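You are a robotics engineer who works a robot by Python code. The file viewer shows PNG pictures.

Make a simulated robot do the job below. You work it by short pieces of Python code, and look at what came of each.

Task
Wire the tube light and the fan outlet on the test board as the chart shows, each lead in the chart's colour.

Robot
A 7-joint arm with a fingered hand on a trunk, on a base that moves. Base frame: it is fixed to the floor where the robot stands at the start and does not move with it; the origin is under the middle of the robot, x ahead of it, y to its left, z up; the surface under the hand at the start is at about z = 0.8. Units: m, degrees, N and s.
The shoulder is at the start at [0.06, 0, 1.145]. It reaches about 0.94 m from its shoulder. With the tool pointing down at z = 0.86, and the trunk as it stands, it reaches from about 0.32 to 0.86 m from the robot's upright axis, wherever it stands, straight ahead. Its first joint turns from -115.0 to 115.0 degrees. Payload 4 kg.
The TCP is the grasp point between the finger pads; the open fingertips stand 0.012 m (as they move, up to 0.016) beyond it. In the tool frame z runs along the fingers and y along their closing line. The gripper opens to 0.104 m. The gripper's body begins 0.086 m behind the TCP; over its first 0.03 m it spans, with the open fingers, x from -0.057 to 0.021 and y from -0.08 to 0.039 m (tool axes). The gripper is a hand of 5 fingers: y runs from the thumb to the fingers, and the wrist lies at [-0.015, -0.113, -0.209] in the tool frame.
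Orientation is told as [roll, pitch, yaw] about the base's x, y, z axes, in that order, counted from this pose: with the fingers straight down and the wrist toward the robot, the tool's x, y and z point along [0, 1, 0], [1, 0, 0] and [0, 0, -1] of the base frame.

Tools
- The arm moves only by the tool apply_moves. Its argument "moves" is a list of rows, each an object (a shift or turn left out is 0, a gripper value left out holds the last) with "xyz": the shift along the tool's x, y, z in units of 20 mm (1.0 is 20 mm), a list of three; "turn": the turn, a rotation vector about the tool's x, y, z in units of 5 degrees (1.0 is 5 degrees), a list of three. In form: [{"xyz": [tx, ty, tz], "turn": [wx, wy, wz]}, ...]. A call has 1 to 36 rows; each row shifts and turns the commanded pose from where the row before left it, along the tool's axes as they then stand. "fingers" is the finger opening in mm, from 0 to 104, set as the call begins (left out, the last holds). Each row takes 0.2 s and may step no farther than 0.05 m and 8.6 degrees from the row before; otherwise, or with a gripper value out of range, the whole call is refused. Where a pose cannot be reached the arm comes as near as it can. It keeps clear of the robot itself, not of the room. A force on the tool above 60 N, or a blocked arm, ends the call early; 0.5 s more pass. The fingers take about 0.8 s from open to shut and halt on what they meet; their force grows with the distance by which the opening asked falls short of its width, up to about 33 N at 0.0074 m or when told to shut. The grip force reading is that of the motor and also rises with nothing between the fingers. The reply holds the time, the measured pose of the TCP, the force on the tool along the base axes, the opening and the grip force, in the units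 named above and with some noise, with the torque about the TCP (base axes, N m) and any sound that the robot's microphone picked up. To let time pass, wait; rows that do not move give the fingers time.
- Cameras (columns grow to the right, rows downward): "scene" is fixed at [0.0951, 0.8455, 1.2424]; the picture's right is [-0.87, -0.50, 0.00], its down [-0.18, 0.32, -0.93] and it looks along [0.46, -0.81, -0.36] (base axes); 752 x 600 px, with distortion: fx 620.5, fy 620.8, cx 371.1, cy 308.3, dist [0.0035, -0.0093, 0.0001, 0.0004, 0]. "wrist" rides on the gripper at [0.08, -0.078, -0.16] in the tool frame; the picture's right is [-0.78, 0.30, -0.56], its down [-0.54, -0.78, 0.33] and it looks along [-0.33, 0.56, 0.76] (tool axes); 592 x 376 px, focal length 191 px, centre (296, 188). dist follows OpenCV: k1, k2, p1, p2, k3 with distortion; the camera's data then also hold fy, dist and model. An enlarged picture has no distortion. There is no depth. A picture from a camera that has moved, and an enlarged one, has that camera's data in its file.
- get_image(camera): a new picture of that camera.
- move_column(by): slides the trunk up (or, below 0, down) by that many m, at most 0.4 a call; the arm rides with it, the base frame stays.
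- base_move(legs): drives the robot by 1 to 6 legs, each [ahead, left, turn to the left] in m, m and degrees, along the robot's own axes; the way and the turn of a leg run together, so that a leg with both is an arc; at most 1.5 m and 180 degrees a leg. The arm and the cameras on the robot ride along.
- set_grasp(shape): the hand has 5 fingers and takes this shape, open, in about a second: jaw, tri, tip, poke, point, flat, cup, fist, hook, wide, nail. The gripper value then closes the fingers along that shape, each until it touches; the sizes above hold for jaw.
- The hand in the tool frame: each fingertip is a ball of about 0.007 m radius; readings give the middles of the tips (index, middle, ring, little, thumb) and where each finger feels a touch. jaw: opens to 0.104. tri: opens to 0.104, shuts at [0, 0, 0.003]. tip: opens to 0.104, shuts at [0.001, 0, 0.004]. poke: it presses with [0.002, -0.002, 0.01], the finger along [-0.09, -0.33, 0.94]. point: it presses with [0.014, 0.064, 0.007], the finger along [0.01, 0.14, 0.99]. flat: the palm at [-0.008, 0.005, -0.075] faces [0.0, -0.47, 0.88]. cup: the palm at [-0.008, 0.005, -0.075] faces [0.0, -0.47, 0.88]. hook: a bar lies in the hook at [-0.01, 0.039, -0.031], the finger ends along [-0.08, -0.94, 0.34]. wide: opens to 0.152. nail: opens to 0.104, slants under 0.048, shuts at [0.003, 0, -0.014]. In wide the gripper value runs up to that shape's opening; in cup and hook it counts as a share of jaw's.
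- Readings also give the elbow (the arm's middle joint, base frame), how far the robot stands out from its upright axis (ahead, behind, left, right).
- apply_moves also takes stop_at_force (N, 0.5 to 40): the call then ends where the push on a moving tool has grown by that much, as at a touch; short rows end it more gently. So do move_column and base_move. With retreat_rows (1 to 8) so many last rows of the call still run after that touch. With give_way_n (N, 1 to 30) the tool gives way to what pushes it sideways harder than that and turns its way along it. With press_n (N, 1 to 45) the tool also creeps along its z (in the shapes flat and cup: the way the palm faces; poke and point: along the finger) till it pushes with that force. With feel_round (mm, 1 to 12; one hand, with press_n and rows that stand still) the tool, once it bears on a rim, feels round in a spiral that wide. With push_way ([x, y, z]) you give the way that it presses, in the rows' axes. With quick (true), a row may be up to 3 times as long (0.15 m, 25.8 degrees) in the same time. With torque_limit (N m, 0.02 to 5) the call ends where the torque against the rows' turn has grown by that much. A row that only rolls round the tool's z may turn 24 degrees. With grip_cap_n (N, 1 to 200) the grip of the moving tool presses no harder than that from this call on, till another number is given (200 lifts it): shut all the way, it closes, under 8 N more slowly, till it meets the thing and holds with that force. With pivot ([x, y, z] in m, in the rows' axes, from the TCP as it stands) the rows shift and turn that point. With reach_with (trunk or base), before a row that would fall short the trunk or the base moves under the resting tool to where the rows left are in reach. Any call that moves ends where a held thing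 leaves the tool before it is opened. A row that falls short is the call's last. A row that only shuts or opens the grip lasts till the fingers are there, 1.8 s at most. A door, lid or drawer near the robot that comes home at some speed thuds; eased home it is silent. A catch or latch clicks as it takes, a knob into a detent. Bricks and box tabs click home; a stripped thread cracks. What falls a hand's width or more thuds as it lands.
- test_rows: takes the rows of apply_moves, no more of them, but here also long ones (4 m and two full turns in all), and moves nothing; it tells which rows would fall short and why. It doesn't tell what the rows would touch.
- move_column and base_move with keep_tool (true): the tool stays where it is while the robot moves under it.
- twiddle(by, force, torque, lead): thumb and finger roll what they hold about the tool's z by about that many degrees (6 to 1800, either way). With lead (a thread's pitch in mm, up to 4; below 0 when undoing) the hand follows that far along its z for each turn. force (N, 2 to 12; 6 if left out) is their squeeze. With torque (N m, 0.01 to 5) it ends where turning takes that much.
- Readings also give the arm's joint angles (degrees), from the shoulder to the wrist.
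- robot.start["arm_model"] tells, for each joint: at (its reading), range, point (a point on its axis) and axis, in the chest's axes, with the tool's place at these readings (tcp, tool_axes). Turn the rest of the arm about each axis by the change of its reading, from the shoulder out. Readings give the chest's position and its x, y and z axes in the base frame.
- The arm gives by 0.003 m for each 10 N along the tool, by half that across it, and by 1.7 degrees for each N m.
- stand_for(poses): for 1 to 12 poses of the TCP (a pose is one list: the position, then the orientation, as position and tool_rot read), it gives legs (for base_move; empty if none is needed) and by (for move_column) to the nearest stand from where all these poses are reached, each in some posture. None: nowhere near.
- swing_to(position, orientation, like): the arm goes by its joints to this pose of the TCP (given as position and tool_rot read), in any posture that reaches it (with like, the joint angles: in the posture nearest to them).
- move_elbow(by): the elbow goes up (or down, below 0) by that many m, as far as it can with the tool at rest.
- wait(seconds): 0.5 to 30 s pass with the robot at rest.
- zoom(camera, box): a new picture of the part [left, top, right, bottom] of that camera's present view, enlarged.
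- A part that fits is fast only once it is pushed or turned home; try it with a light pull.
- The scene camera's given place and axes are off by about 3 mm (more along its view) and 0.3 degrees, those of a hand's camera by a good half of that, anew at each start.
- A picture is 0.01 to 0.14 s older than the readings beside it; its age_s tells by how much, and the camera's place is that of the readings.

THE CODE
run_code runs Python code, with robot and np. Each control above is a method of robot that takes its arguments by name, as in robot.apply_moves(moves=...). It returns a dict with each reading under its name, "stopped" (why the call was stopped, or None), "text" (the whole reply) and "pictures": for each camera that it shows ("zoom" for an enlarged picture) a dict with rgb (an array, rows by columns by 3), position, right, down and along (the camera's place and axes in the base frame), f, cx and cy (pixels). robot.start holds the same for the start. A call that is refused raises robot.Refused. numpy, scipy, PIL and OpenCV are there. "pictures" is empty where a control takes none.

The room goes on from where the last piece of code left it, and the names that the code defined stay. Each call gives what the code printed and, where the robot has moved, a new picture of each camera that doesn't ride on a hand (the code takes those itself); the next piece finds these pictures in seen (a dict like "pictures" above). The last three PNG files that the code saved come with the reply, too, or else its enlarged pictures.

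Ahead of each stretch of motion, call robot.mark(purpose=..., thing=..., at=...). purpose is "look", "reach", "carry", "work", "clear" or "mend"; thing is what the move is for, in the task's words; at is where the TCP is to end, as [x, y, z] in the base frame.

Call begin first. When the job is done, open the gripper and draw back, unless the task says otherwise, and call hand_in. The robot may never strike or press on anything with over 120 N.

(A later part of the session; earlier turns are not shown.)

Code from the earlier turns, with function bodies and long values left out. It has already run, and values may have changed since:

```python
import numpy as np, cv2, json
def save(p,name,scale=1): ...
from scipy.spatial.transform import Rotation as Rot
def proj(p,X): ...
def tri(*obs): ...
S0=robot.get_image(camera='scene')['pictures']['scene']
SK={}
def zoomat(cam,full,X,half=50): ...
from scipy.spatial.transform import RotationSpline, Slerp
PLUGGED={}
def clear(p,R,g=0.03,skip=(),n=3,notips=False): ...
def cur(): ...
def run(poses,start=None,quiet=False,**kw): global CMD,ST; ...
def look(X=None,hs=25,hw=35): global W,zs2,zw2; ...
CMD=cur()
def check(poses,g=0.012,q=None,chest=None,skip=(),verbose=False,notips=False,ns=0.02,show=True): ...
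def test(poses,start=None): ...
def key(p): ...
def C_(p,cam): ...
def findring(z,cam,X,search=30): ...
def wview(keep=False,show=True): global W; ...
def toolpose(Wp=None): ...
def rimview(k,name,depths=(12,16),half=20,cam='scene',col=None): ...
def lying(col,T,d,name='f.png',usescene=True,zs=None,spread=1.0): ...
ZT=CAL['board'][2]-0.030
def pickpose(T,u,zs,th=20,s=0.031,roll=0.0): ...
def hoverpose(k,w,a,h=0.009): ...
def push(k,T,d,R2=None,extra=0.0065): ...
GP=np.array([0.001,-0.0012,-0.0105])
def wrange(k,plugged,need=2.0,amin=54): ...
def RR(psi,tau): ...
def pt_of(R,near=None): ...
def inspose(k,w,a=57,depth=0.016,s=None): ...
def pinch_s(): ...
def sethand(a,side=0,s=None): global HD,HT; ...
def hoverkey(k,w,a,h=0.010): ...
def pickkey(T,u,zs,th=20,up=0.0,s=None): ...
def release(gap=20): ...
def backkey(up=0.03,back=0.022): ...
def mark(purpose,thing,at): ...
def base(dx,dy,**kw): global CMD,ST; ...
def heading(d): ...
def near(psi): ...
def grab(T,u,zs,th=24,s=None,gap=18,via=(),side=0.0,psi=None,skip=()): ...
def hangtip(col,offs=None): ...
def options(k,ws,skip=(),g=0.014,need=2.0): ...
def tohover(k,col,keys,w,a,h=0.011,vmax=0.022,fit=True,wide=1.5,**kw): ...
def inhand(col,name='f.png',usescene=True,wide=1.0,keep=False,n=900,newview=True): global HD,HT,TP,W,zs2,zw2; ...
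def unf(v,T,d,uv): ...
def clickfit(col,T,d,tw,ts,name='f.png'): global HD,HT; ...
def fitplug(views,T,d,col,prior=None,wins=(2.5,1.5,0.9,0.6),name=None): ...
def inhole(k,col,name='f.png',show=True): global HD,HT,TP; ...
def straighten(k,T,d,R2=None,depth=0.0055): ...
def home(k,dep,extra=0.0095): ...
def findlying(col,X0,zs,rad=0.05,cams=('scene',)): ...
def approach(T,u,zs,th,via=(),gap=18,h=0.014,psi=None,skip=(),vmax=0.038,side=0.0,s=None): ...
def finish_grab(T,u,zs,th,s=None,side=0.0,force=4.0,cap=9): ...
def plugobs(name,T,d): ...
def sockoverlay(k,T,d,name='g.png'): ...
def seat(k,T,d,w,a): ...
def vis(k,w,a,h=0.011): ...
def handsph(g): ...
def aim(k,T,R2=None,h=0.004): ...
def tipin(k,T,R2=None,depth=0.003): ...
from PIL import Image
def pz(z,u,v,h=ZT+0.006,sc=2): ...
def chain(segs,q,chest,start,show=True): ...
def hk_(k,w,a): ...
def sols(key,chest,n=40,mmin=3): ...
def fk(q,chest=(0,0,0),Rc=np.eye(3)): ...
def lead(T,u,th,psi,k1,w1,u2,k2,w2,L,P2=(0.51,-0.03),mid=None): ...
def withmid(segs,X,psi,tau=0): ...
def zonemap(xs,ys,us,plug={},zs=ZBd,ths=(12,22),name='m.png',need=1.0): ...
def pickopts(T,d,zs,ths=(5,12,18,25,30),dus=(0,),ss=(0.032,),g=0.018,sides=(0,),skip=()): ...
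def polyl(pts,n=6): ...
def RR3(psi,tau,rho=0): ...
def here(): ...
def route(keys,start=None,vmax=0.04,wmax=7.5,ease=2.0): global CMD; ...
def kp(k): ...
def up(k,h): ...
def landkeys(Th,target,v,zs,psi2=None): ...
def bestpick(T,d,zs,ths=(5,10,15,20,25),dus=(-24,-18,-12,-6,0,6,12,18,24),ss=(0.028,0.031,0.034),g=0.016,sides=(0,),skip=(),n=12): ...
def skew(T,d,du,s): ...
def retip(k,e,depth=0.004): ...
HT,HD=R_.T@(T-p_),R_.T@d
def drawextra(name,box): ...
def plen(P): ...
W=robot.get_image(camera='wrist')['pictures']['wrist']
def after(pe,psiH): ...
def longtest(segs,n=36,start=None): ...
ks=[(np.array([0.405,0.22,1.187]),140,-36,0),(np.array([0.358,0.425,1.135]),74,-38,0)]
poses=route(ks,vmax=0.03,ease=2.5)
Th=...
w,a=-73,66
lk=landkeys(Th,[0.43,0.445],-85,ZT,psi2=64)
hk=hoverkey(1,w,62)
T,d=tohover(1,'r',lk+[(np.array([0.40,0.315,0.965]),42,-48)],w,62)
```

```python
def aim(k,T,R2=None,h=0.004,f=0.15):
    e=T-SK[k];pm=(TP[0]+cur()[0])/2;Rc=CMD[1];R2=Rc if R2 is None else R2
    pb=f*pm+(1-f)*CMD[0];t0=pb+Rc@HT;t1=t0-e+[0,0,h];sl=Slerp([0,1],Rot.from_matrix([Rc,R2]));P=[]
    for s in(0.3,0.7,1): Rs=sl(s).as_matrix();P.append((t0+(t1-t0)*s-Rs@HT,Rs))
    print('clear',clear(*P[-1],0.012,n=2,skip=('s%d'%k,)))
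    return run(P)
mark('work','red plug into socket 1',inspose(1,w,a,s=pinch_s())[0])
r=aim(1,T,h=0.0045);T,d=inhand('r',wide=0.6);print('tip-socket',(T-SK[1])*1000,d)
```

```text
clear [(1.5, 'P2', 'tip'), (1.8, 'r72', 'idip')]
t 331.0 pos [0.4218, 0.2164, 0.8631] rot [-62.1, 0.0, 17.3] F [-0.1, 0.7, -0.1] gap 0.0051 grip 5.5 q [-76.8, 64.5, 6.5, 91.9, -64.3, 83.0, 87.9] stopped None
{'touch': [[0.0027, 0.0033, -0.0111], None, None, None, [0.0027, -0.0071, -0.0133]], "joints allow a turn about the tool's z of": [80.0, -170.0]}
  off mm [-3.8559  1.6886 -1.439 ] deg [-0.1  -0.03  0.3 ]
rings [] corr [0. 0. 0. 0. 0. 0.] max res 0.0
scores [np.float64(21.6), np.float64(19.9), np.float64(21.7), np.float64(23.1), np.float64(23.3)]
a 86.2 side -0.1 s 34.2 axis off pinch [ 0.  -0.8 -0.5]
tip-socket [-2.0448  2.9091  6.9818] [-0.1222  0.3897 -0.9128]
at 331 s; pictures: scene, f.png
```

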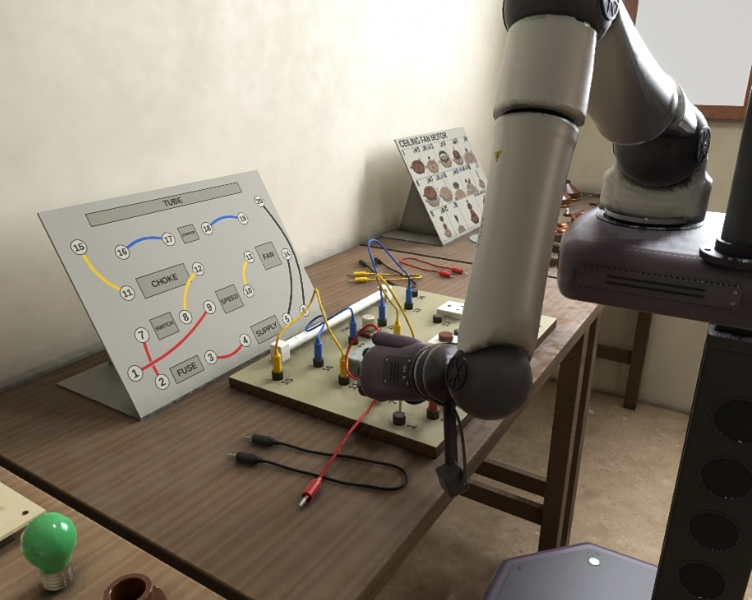

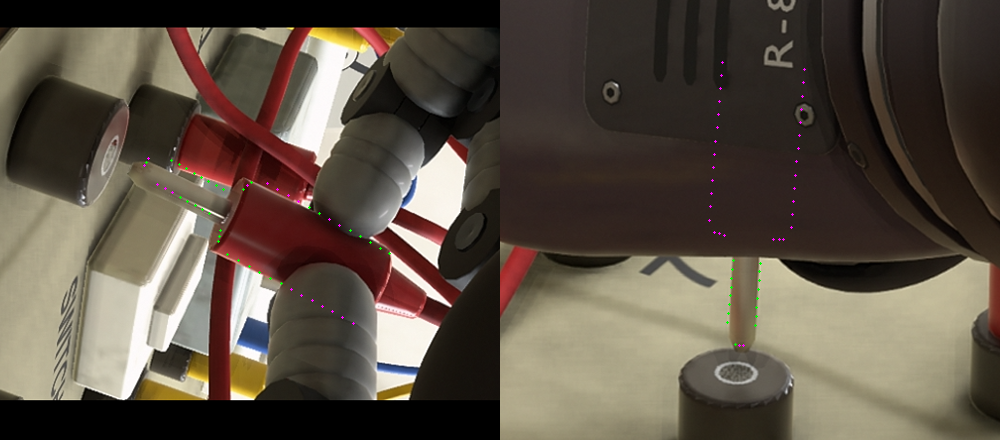

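```python
def pair(k,name='a.png',dz=0.003):
    global zs3,zw3
    zs3=zoomat('scene',S0,SK[k]+[0,0,dz],half=12);zw3=zoomat('wrist',W,SK[k]+[0,0,dz],half=20)
    def crop(z,cam):
        c=proj(C_(z,cam),SK[k]+[0,0,dz]);h=110 if cam=='scene' else 70;x0,y0=int(c[0]-h),int(c[1]-h)
        im=np.pad(z['rgb'],((200,200),(200,200),(0,0)))[y0+200:y0+200+2*h,x0+200:x0+200+2*h];im=cv2.resize(im,(660,660),interpolation=cv2.INTER_CUBIC)
        return im,(x0,y0,2*h/660)
    a_,ma=crop(zw3,'wrist');b_,mb=crop(zs3,'scene');pair.m=(ma,mb)
    Image.fromarray(np.hstack([a_,b_])).save(name)
def rel(k,tw,ts,rw=None,rs=None):
    (ma,mb)=pair.m;f=lambda m,p,o=0:np.array([m[0]+(p[0]-o+.5)*m[2]-.5,m[1]+(p[1]+.5)*m[2]-.5]);a_,b_=C_(zw3,'wrist'),C_(zs3,'scene')
    uw,us=f(ma,tw),f(mb,ts,660)
    if rw is not None: uw=uw-f(ma,rw)+proj(a_,SK[k])
    if rs is not None: us=us-f(mb,rs,660)+proj(b_,SK[k])
    X,e=tri((a_,uw),(b_,us));print('tip-socket',(X-SK[k])*1000,'miss',e*1000);return X
pair(1)
```

```text
at 331 s; pictures: a.png
```

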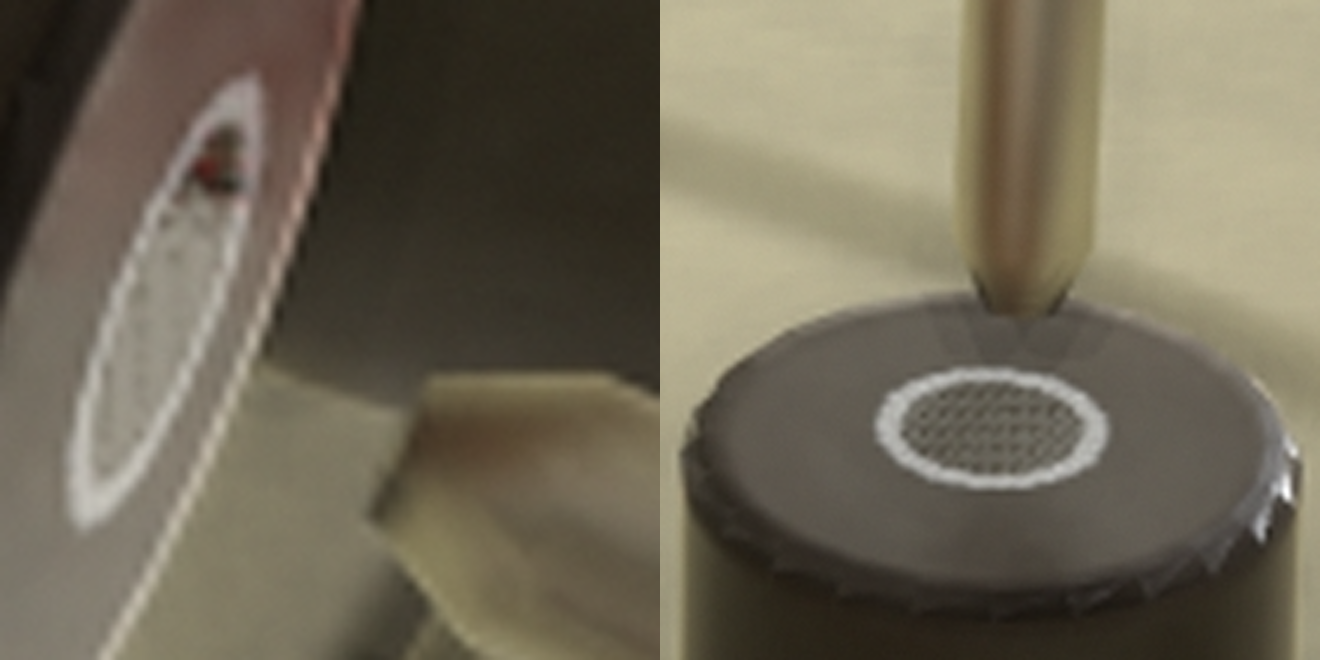

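```python
X=rel(1,(397,448),(1021,316),(167,302),(992,428))
def godown(k,X,depth=0.004):
    e=X-SK[k];p0,Rc=CMD;p1=p0-[e[0],e[1],0];h=e[2]
    return run([(p1-[0,0,h-z],Rc) for z in[min(0.003,h),min(0.002,h),0.0005,-0.0015,-depth]],stop_at_force=2.5)
if np.linalg.norm((X-SK[1])[:2])<0.003:
    r=godown(1,X,0.0035)
    wview(show=False);pair(1)
```

```text
tip-socket [-0.7261 -0.3389  3.5978] miss [0.0752 0.0752]
t 332.5 pos [0.4219, 0.2166, 0.8565] rot [-62.2, -0.1, 17.1] F [-0.7, -0.1, 0.1] gap 0.0051 grip 5.3 q [-76.8, 65.5, 6.4, 91.3, -64.4, 82.7, 88.2] stopped None
{'touch': [[0.0016, 0.0031, -0.0118], None, None, None, [0.003, -0.0075, -0.0131]], "joints allow a turn about the tool's z of": [80.0, -170.0]}
  off mm [-4.482   1.5497 -0.9413] deg [-0.16 -0.15  0.1 ]
at 334 s; pictures: scene, a.png
```

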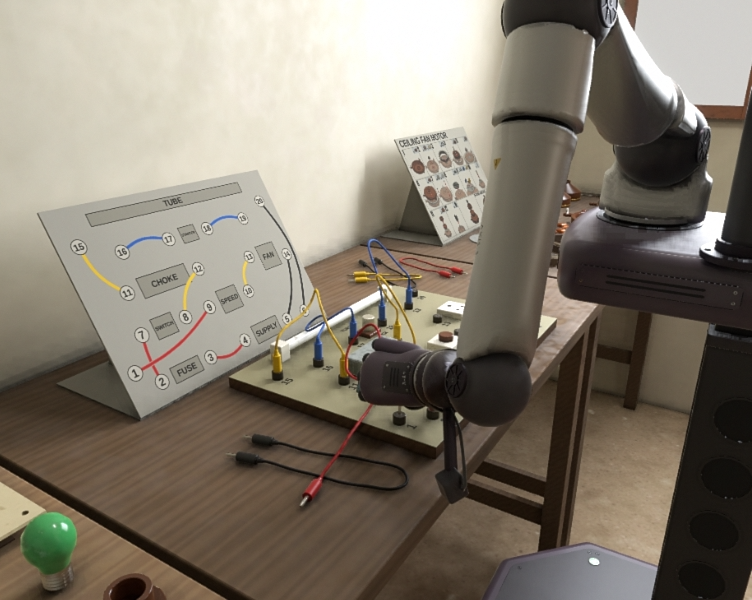

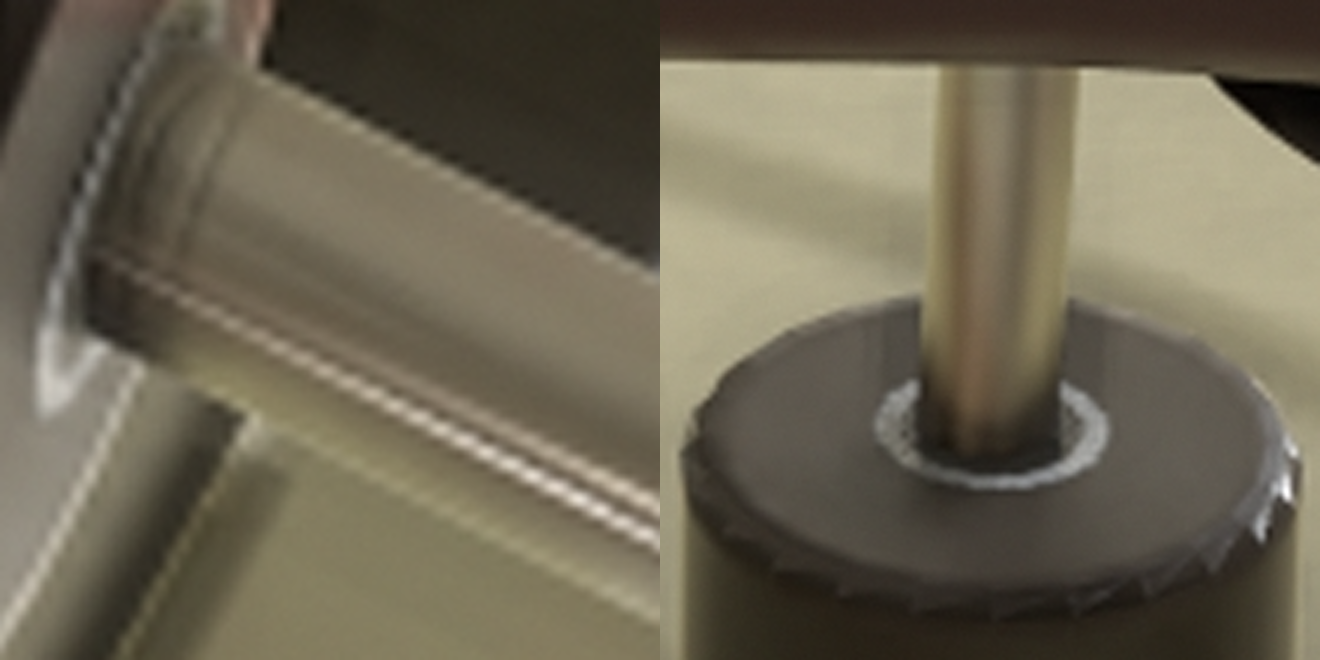

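```python
def sync():
    global CMD
    CMD=(cur()[0],CMD[1])
def kinhole(k,G=None,s=None):
    global HT,HD
    s_=pinch_s() if s is None else s;p_,R_=cur();G=HT-pinch_s()*HD if G is None else G
    g_=p_+R_@G;d=SK[k]-g_;d/=np.linalg.norm(d);T=g_+s_*d;HT,HD=R_.T@(T-p_),R_.T@d
    print('depth %.1f'%((SK[k][2]-T[2])*1000),'lean',d[:2].round(3),'a %.1f side %.1f'%(np.degrees(np.arctan2(HD[0],HD[2])),np.degrees(np.arcsin(HD[1]))));return T,d
sync();T,d=kinhole(1,GP+[-0.0001,0.0004,0.0007],0.0354)
a=68;print(clear(*inspose(1,w,a,depth=0.021,s=0.035),0.014,skip=('s1',)))
ok=seat(1,T,d,w,a)
if ok: PLUGGED[1]='r'
look(SK[1]+[0,0,0.02],hs=50,hw=60)
T1,d1=findlying('r',[0.42,0.40],ZT,0.04);T1,d1=lying('r',T1,d1,usescene='only',zs=ZT)
```

```text
depth 2.7 lean [-0.161  0.347] a 84.5 side -3.1
[(13.7, 'P2', 'tip'), (16.8, 'board', 'itip'), (18.3, 'table', 'cam')]
t 339.5 pos [0.4177, 0.2274, 0.8441] rot [-68.4, -0.1, 17.1] F [-1.6, -1.5, 11.6] gap 0.004 grip 27.5 q [-79.0, 71.9, 5.5, 83.8, -63.3, 88.3, 83.6] stopped None
{'touch': [[0.0001, 0.0045, -0.0082], None, None, None, [0.0013, -0.007, -0.0086]], "joints allow a turn about the tool's z of": [60.0, -160.0], 'heard': 'snap'}
SNAP clear [(14.2, 'P2', 'tip')]
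found [0.4265 0.387  0.8062] 96 12.0
scores [np.float64(39.3), np.float64(39.3), np.float64(39.3), np.float64(39.3), np.float64(39.3)]
tip [0.4208 0.4171 0.8063] u 99.1 slope 0.1 at30 [0.4256 0.3875 0.8062]
at 341 s; pictures: scene, z1.png, z2.png, f.png
```

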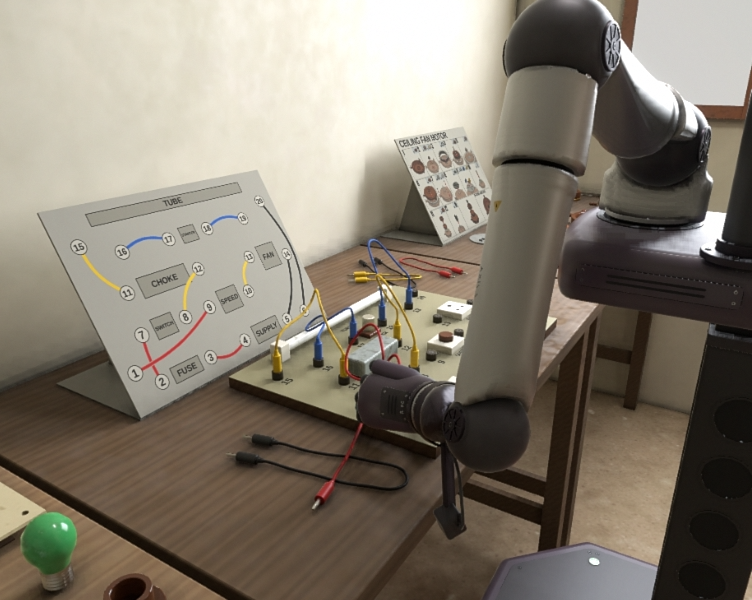

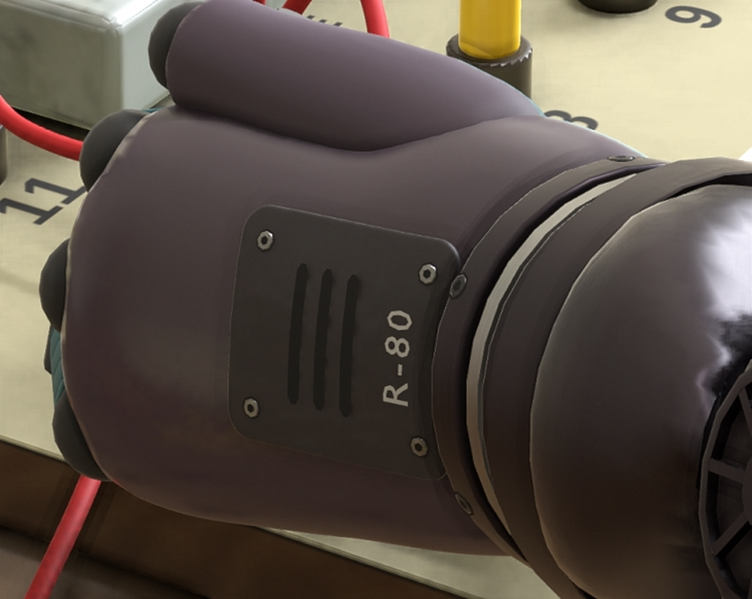

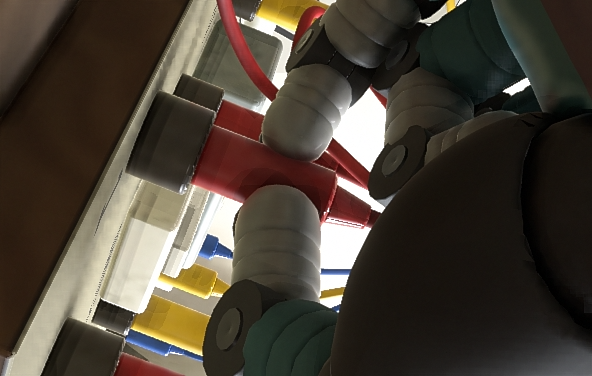

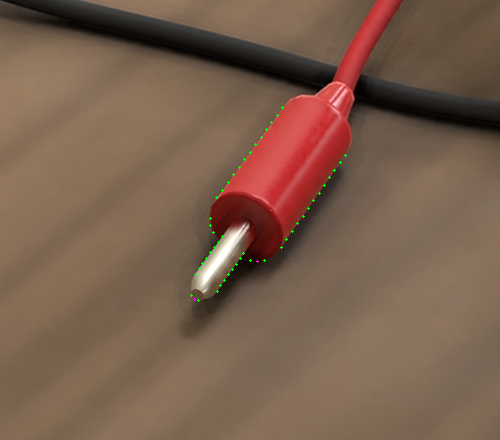

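```python
u=heading(d1);bk=backkey(0.015,0.035);pk=pickkey(T1,u,ZT,18,s=0.033);h9=hoverkey(9,58,66)
via=[bk,(np.array([0.412,0.32,0.885]),14,-30)]
longtest([('pick',via+[up(pk,0.044),pk]),('in9',[up(pk,0.04),(np.array([0.42,0.27,0.95]),50,0),(np.array([0.42,0.12,0.96]),115,-30),up(h9,0.03),h9])])
mark('clear','red plug in socket 1',kp(bk)[0]);release(18)
via[0]=backkey(0.015,0.035);mark('reach','red lead, free plug',kp(pk)[0])
r=approach(T1,u,ZT,18,via=via,s=0.033,h=0.016,skip=('P1',))
if r: wview();T1,d1=lying('r',T1,d1,usescene=True,zs=ZT);save(zoomat('scene',S0,[0.44,0.25,0.86],half=90),'a.png')
```

```text
every row is in reach [('pick', 12), ('in9', 34)]
rows 16 ik err 0.0002 margin 0 q end [ -60.   59.   14.  103. -118.   37.  172.] clear (14.4, 'table', 'ttip', 15) arm 0.099
every row is in reach
t 348.3 pos [0.427, 0.3852, 0.8095] rot [17.9, 0.1, 9.3] F [-0.7, 0.8, -0.5] gap 0.0188 grip 0.1 q [-60.4, 58.1, 13.0, 103.4, -118.3, 35.9, 173.3] stopped None
{"joints allow a turn about the tool's z of": [160.0, -30.0]}
  off mm [ 0.7022 -1.0238 -0.0414] deg [-0.11  0.08  0.2 ]
rings [] corr [0. 0. 0. 0. 0. 0.] max res 0.0
scores [np.float64(10.4), np.float64(15.2), np.float64(3.1), np.float64(10.4), np.float64(1.2)]
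tip [0.4101 0.4122 0.8062] u 105.8 slope -0.0 at30 [0.4183 0.3833 0.8062]
at 351 s; pictures: scene, f.png, a.png
```

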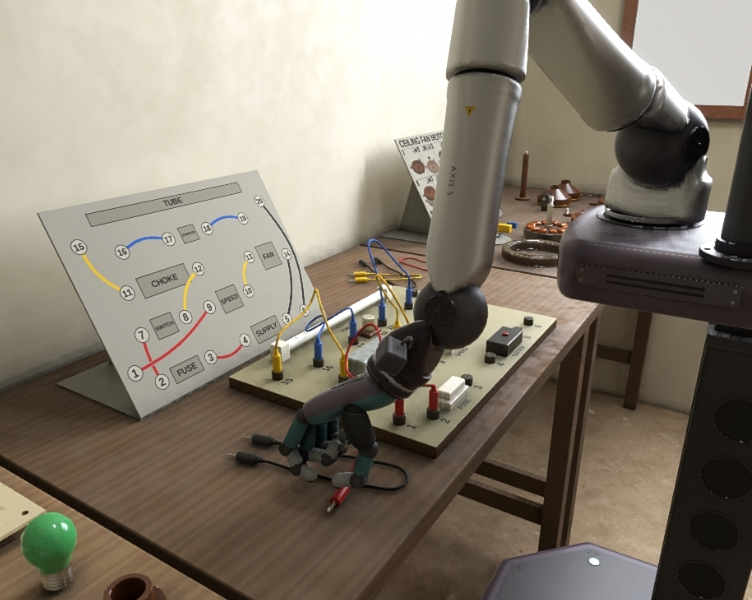

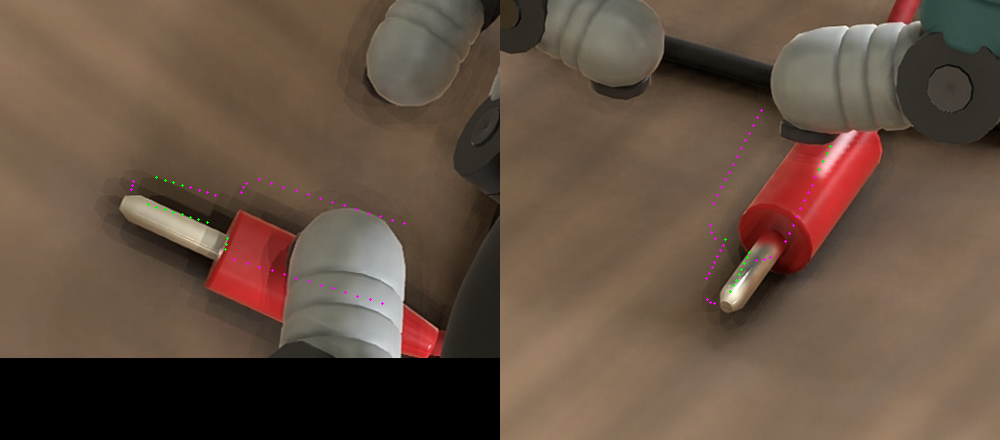

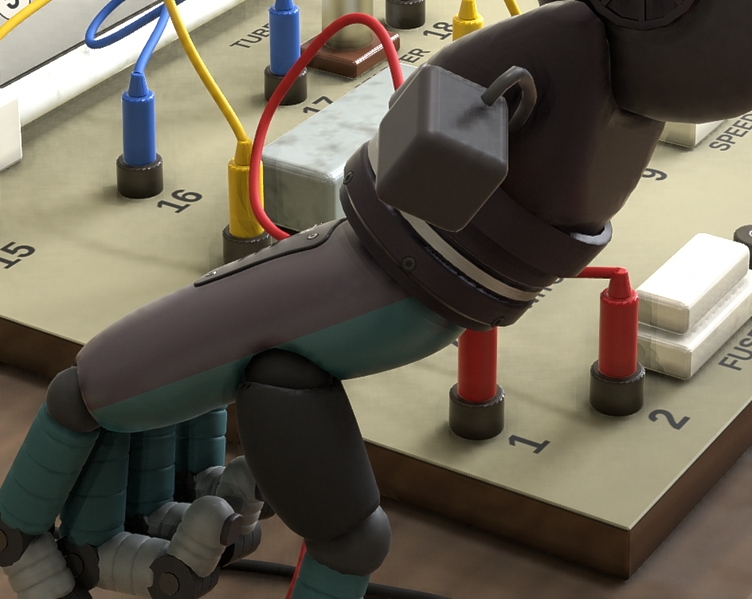

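```python
T1,d1=findlying('r',[0.415,0.385],ZT,0.02,cams=('scene',));T1,d1=lying('r',T1,d1,usescene=True,zs=ZT)
pk=pickkey(T1,heading(d1),ZT,18,s=0.033);print(pk,here())
test(route([up(pk,0.012),pk],vmax=0.01))
```

```text
found [0.407  0.383  0.8062] 96 11.6
scores [np.float64(56.4), np.float64(56.5), np.float64(56.5), np.float64(56.4), np.float64(56.4)]
tip [0.4037 0.4089 0.8072] u 98.0 slope 0.6 at30 [0.4079 0.3792 0.8069]
(array([0.4077, 0.3755, 0.8038]), np.float64(8.011036724118412), 18) (array([0.4255, 0.3838, 0.8198]), np.float64(9.09745470019243), np.float64(18.000000000000004))
every row is in reach
at 353 s; pictures: scene, f.png
```

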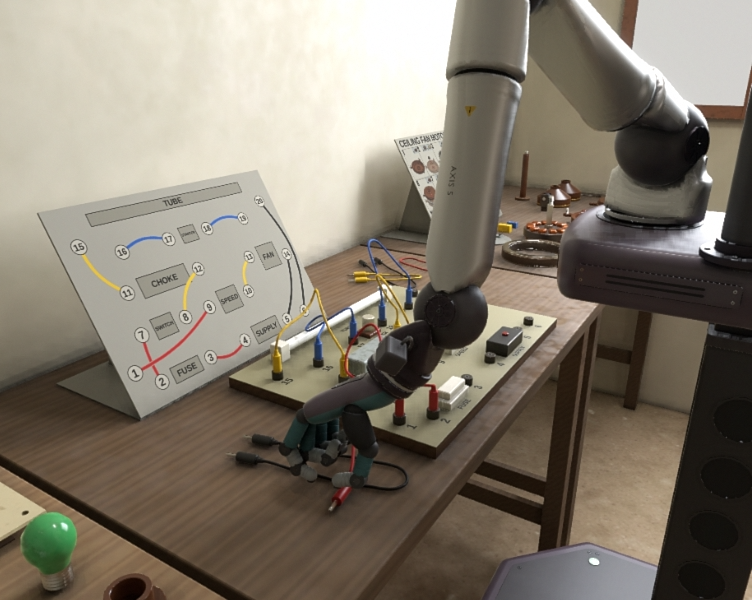

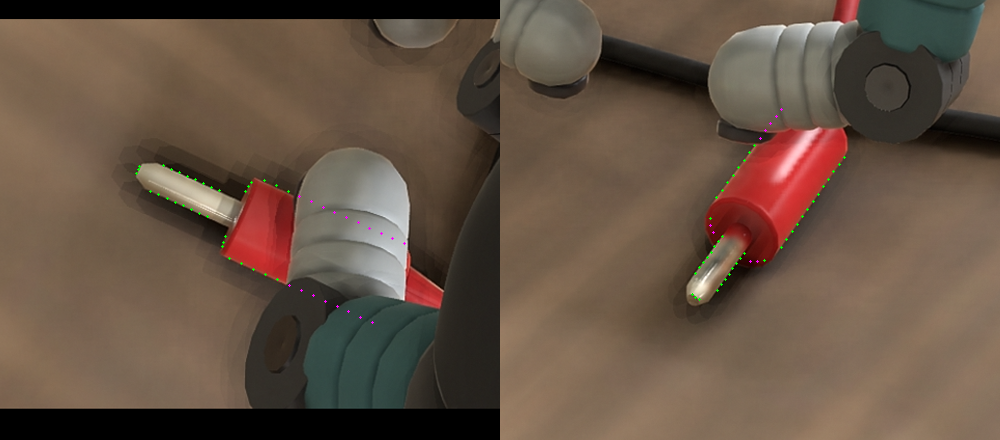

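```python
pk=pickkey(T1,heading(d1),ZT,18,s=0.031);mark('reach','red lead, free plug',kp(pk)[0])
r=run(route([up(pk,0.016)],vmax=0.012,ease=1))
wview(show=False);T2,d2=lying('r',T1,d1,usescene=True,zs=ZT);print((T2-T1)*1000)
if np.linalg.norm(T2-T1)<0.005:
    T1,d1=T2,d2;ok=finish_grab(T1,heading(d1),ZT,18,s=0.0315);print(ok);look(hs=45,hw=60)
```

```text
t 353.8 pos [0.4098, 0.3784, 0.8097] rot [17.7, 0.1, 8.4] F [-0.7, 0.4, -0.9] gap 0.0188 grip 0.0 q [-58.4, 58.6, 18.1, 105.4, -117.7, 41.1, 172.8] stopped None
{"joints allow a turn about the tool's z of": [160.0, -40.0]}
  off mm [ 1.5411 -1.5189  0.1586] deg [-0.31  0.06  0.39]
scores [np.float64(66.2), np.float64(66.2), np.float64(66.1), np.float64(66.2), np.float64(66.2)]
tip [0.4057 0.408  0.8048] u 97.0 slope -0.7 at30 [0.4094 0.3782 0.8052]
[ 2.0252 -0.8812 -2.3388]
pads over surface 7.9 mm touch stop [None, None, None, None, [-0.0024, -0.0189, -0.0069]]
gap 0.0071 grip 7.3 F [0.4, -0.4, 3.4] touch [[0.0021, 0.0059, -0.0123], None, None, None, [0.0036, -0.0079, -0.0142]]
True
at 357 s; pictures: scene, f.png, z1.png, z2.png
```

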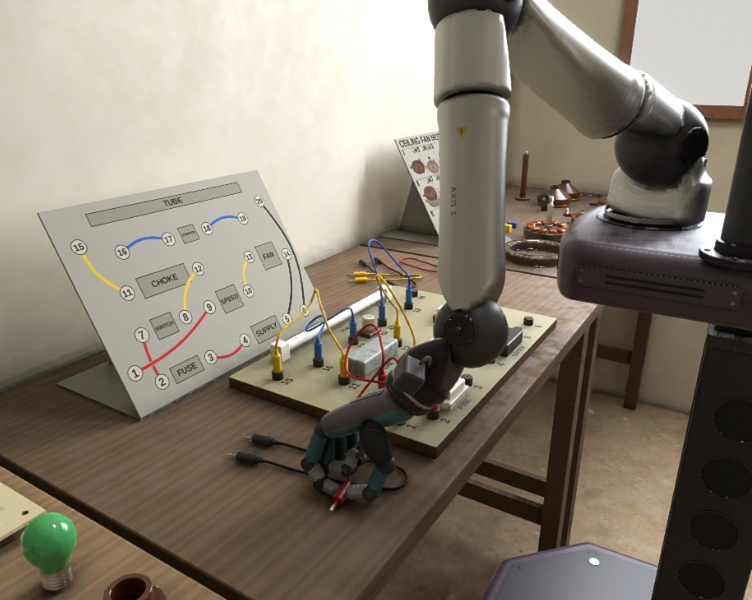

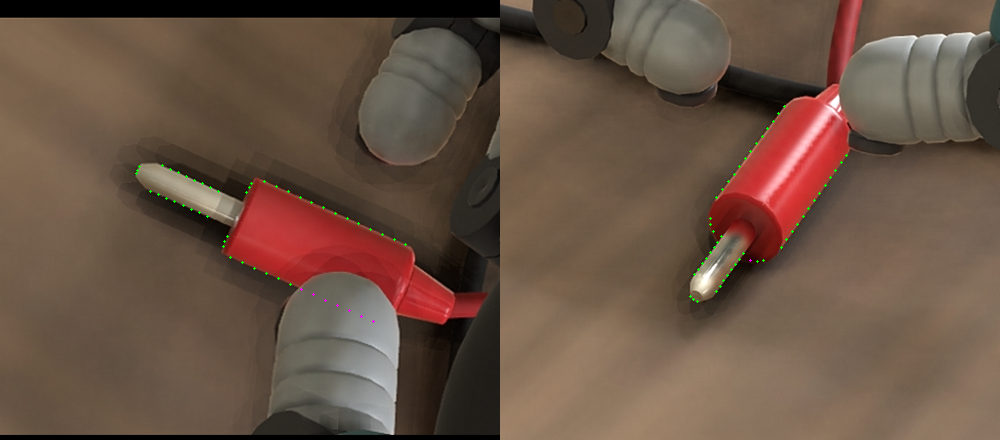

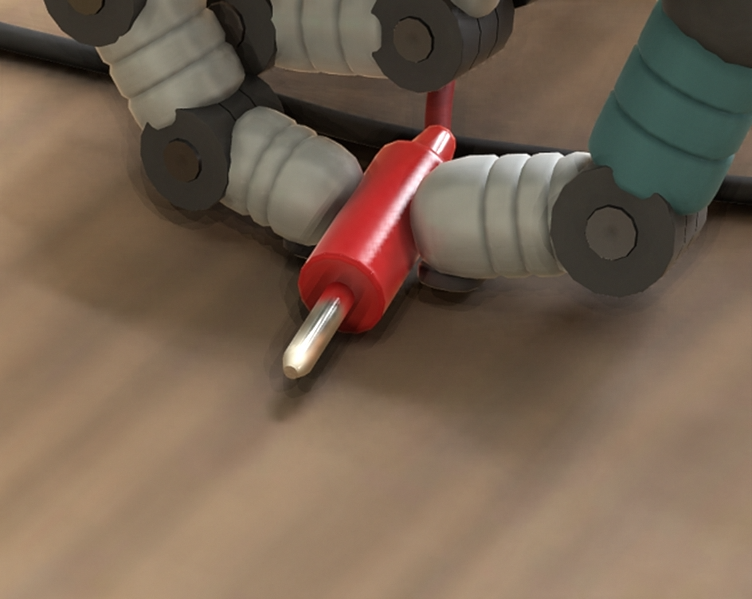

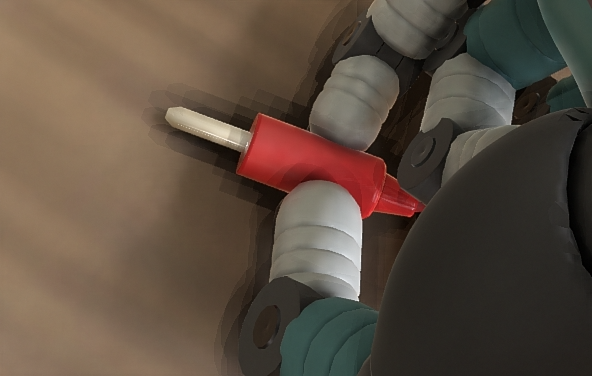

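```python
save(zoomat('scene',S0,[0.45,0.22,0.86],half=50),'a.png')
g,psi,tau=here()
for w in(60,70,80):
    h9=hoverkey(9,w,63)
    ks=[(g+[0,0,0.03],psi,tau),(np.array([0.40,0.30,0.94]),45,5),(np.array([0.40,0.15,0.97]),112,-22),(np.array([0.425,0.07,0.93]),w+80,-48),up(h9,0.02),h9]
    poses=route(ks,vmax=0.028,ease=2.5);check(poses,ns=0);test(poses)
```

```text
rows 28 ik err 0.0002 margin 0 q end [  56.   77.   45.  124. -164.  -33.  -33.] clear (5.7, 'table', 'ttip', 0) arm 0.086
every row is in reach
rows 29 ik err 0.0002 margin 0 q end [  48.   73.   42.  119. -164.  -44.  -34.] clear (5.7, 'table', 'ttip', 0) arm 0.059
every row is in reach
rows 30 ik err 0.0002 margin 0 q end [  40.   70.   38.  114. -164.  -53.  -36.] clear (5.8, 'table', 'ttip', 0) arm 0.033
every row is in reach
at 357 s; pictures: scene, a.png
```

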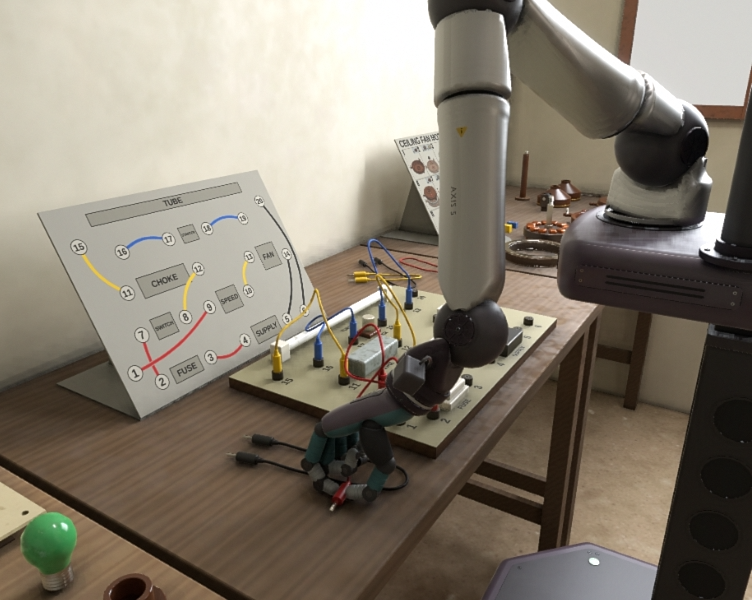

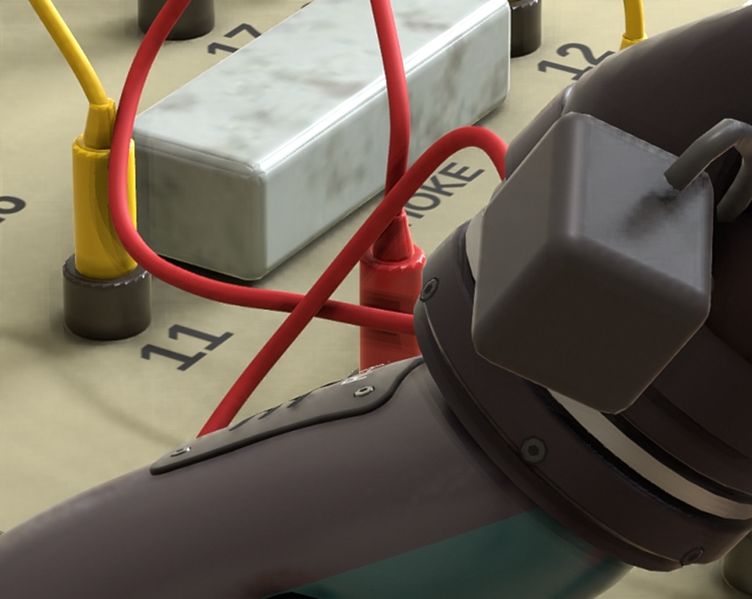

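```python
w,a=78,59;sethand(78,0,0.033)
h9=hoverkey(9,w,63);mark('carry','red plug for socket 9',kp(h9)[0])
T,d=tohover(9,'r',[(g+[0,0,0.03],psi,tau),(np.array([0.40,0.30,0.94]),45,5),(np.array([0.40,0.15,0.965]),112,-22),(np.array([0.428,0.075,0.93]),w+80,-48)],w,63,vmax=0.028,grip_cap_n=11)
save(zoomat('scene',S0,[0.44,0.14,0.87],half=75),'a.png')
```

```text
rows 29 ik err 0.0002 margin 0 q end [  41.   71.   39.  115. -164.  -51.  -35.] clear (5.9, 'table', 'ttip', 0) arm 0.039
every row is in reach
t 364.6 pos [0.4555, 0.0667, 0.8679] rot [-62.9, 0.2, 167.7] F [-0.2, -0.1, 0.2] gap 0.0054 grip 4.7 q [39.8, 69.3, 37.0, 115.6, -160.7, -51.4, -38.5] stopped None
{'touch': [[0.0033, 0.0036, -0.0124], None, None, None, [0.0034, -0.0072, -0.0125]], "joints allow a turn about the tool's z of": [140.0, -120.0]}
  off mm [-3.0189 -1.0013 -1.3211] deg [-0.14 -0.17 -0.3 ]
rings [4, 10] corr [-0.61  1.16 -0.04 -0.29 -0.05 -0.03] max res 0.2
scores [np.float64(37.3), np.float64(35.7), np.float64(35.7), np.float64(36.3), np.float64(35.7)]
a 73.3 side -4.5 s 33.8 axis off pinch [ 0.5  0.7 -1.3]
tip-socket [2.0333 0.8478 8.6959] [ 0.0447 -0.1939 -0.98  ]
at 365 s; pictures: scene, f.png, a.png
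```

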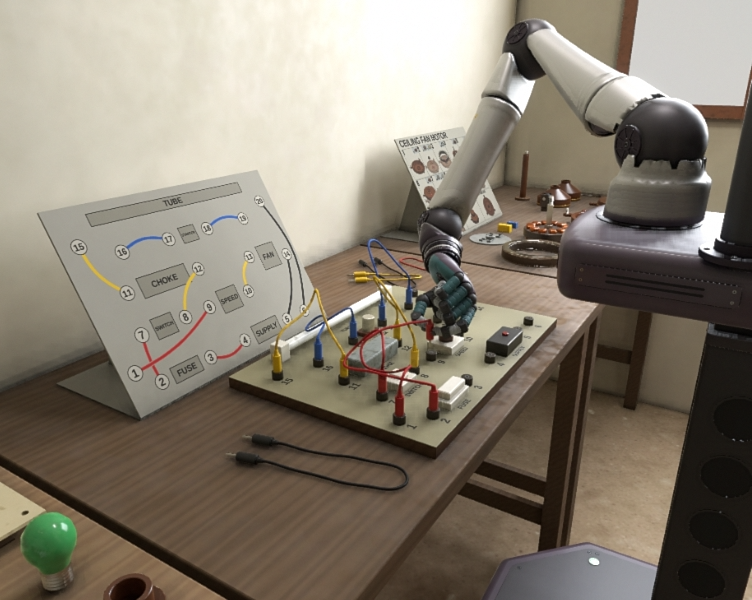

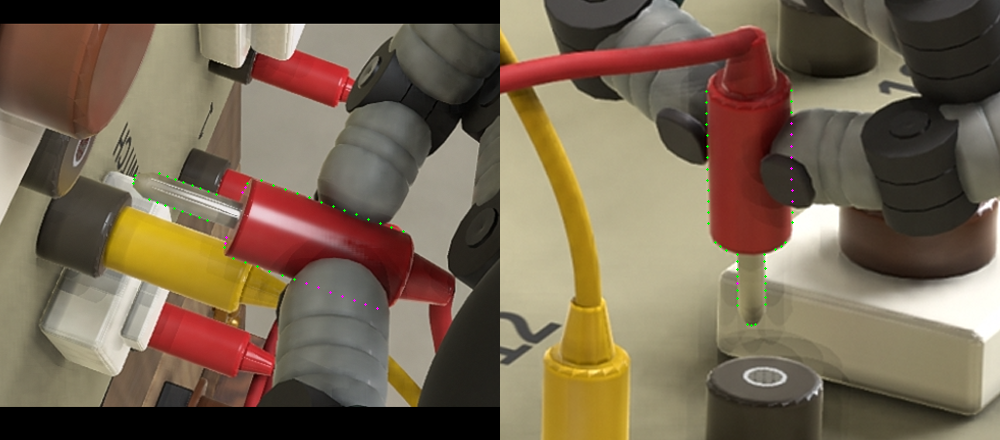

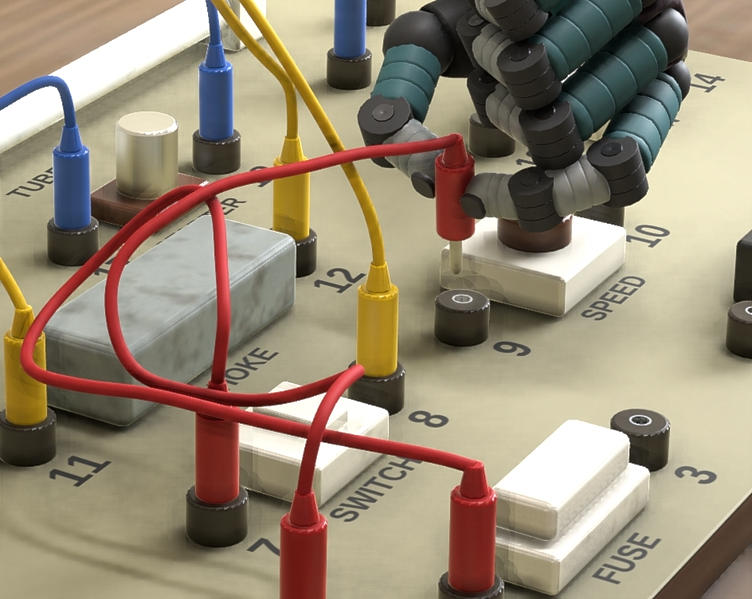

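```python
def pair(k,name='a.png',dz=0.003,mm=9):
    global zs3,zw3
    zs3=zoomat('scene',S0,SK[k]+[0,0,dz],half=12);zw3=zoomat('wrist',W,SK[k]+[0,0,dz],half=20)
    def crop(z,cam):
        cz=C_(z,cam);X=SK[k]+[0,0,dz];c=proj(cz,X);h=int(mm*1e-3*z['f']/np.linalg.norm(X-z['position']));x0,y0=int(c[0]-h),int(c[1]-h)
        im=np.pad(z['rgb'],((300,300),(300,300),(0,0)))[y0+300:y0+300+2*h,x0+300:x0+300+2*h];im=cv2.resize(im,(660,660),interpolation=cv2.INTER_CUBIC)
        m=(x0,y0,2*h/660);r_=(proj(cz,SK[k])+.5-[x0,y0])/m[2]-.5;return im,m,r_
    a_,ma,ra=crop(zw3,'wrist');b_,mb,rb=crop(zs3,'scene');pair.m=(ma,mb);print('ring expected at',ra.round(),(rb+[660,0]).round())
    Image.fromarray(np.hstack([a_,b_])).save(name)
pair(9,dz=0.0045)
```

```text
ring expected at [172. 274.] [989. 484.]
at 365 s; pictures: a.png
```

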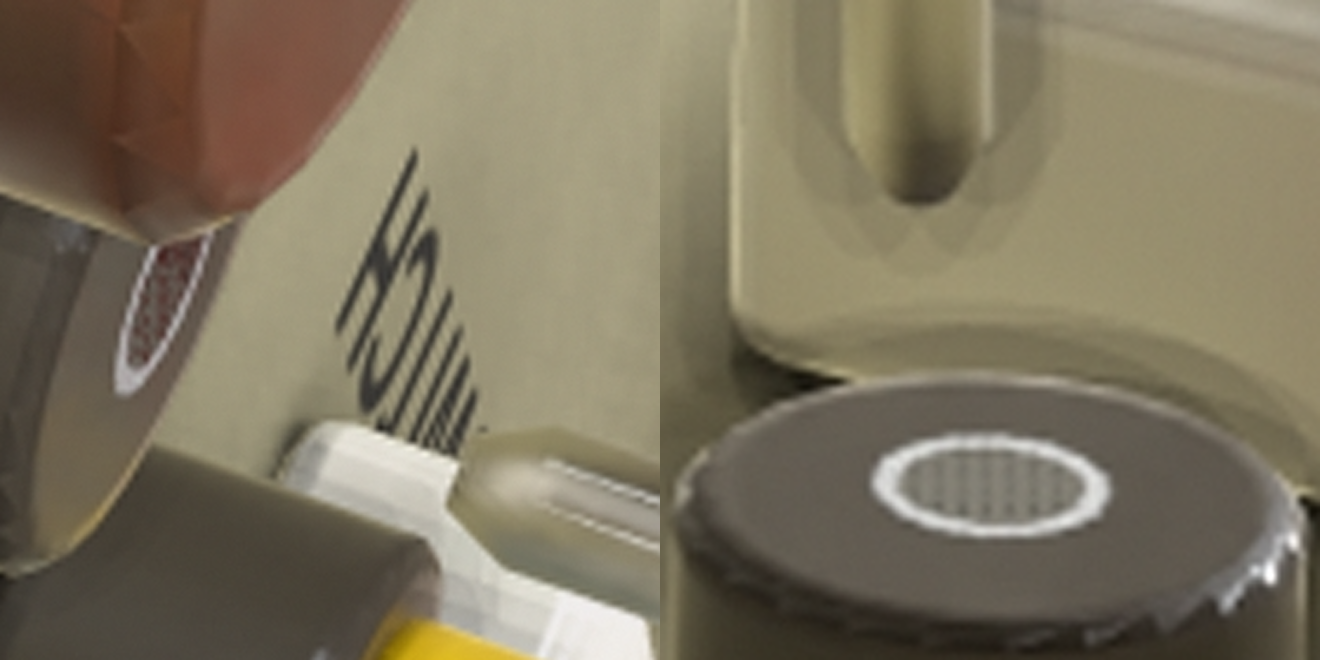

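```python
X=rel(9,(456,478),(921,198),(166,290),(991,485))
mark('work','red plug into socket 9',inspose(9,w,a,s=pinch_s())[0])
def godown(k,X,depth=0.004):
    e=X-SK[k];p0,Rc=CMD;p1=p0-[e[0],e[1],0];h=e[2];pre=[(p0-np.r_[e[:2]*0.7,(h-0.003)*0.5],Rc)] if h>0.006 else []
    return run(pre+[(p1-[0,0,h-z],Rc) for z in[min(0.003,h),min(0.002,h),0.0005,-0.0015,-depth]],stop_at_force=2.5)
G9=HT-pinch_s()*HD;s9=pinch_s()
r=godown(9,X,0.0035);wview(show=False);pair(9)
```

```text
tip-socket [1.7104 1.5369 8.7236] miss [0.0642 0.0642]
t 366.3 pos [0.4552, 0.0663, 0.8563] rot [-62.9, 0.2, 167.7] F [0.8, 0.5, -1.0] gap 0.0054 grip 5.3 q [33.0, 67.6, 28.8, 114.6, -151.5, -53.7, -48.1] stopped None
{'touch': [[0.0033, 0.0047, -0.0117], None, None, None, [0.0033, -0.0065, -0.0126]], "joints allow a turn about the tool's z of": [150.0, -120.0]}
  off mm [-1.6085  0.1356 -0.6975] deg [-0.14 -0.17 -0.3 ]
ring expected at [226. 294.] [989. 434.]
at 366 s; pictures: scene, a.png
```

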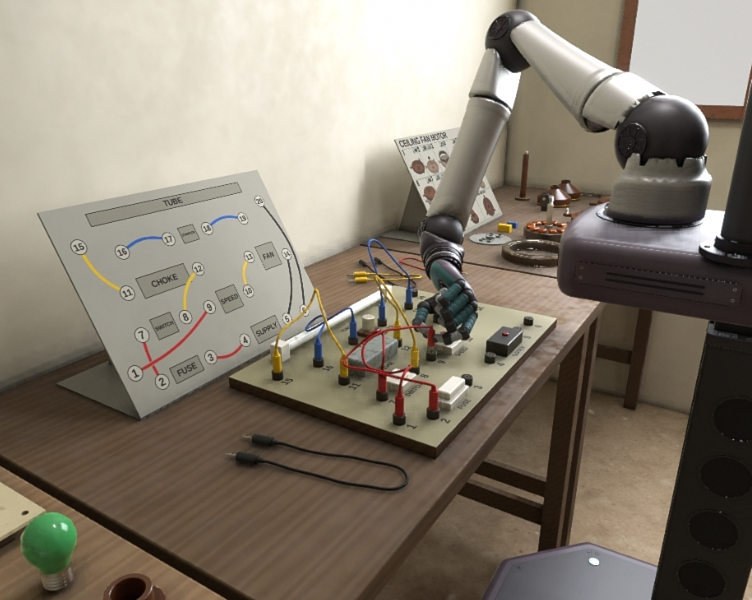

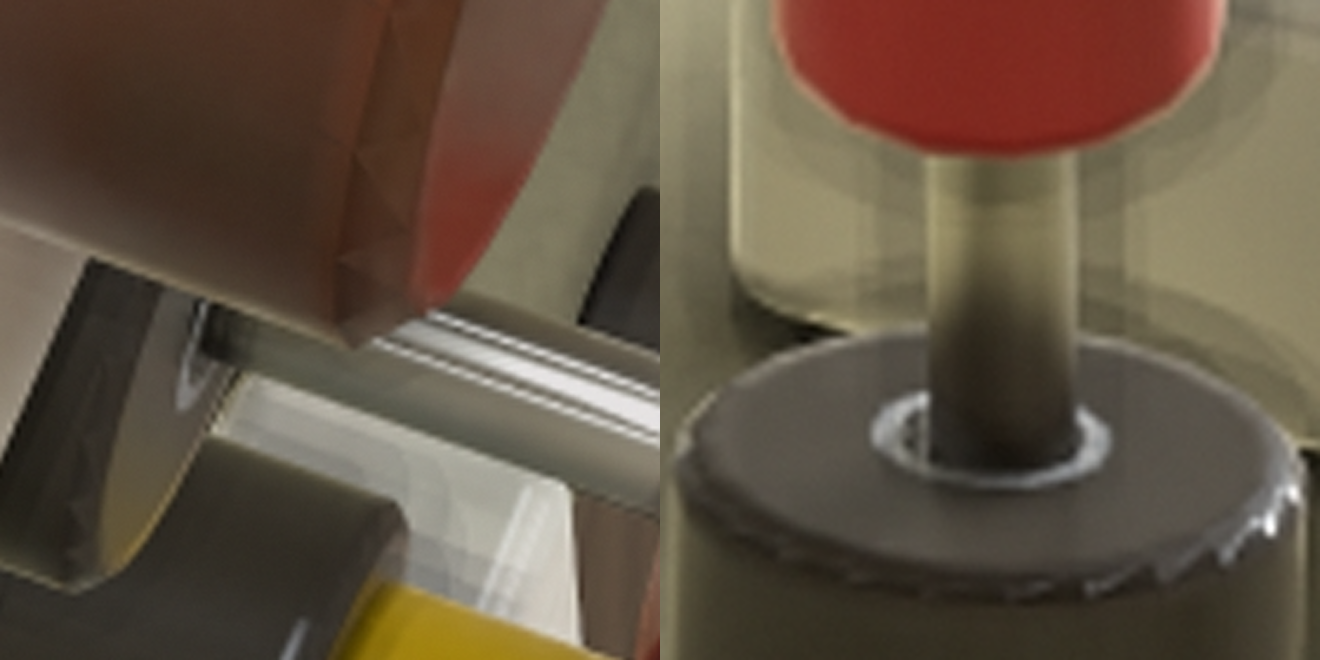

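```python
sync();T,d=kinhole(9,G9,s9)
print(clear(*inspose(9,w,a,depth=0.021,s=s9),0.014,skip=('s9',),n=4))
ok=seat(9,T,d,w,a)
if ok: PLUGGED[9]='r'
look(SK[9]+[0,0,0.02],hs=50,hw=60)
```

```text
depth 2.9 lean [ 0.083 -0.186] a 72.4 side -6.7
[(5.4, 'fan', 'cam'), (13.5, 'speed', 'tip'), (14.6, 'knob', 'tmcp'), (16.1, 'board', 'itip')]
t 369.3 pos [0.457, 0.0606, 0.8406] rot [-59.4, 0.3, 167.7] F [-0.2, 0.4, 14.2] gap 0.0054 grip 28.3 q [24.7, 65.1, 20.5, 113.5, -144.1, -55.8, -52.5] stopped None
{'touch': [[0.0037, 0.0052, -0.0097], None, None, None, [0.0033, -0.0054, -0.0106]], "joints allow a turn about the tool's z of": [160.0, -120.0], 'heard': 'snap'}
SNAP clear [(6.6, 'fan', 'cam')]
at 369 s; pictures: scene, z1.png, z2.png
```

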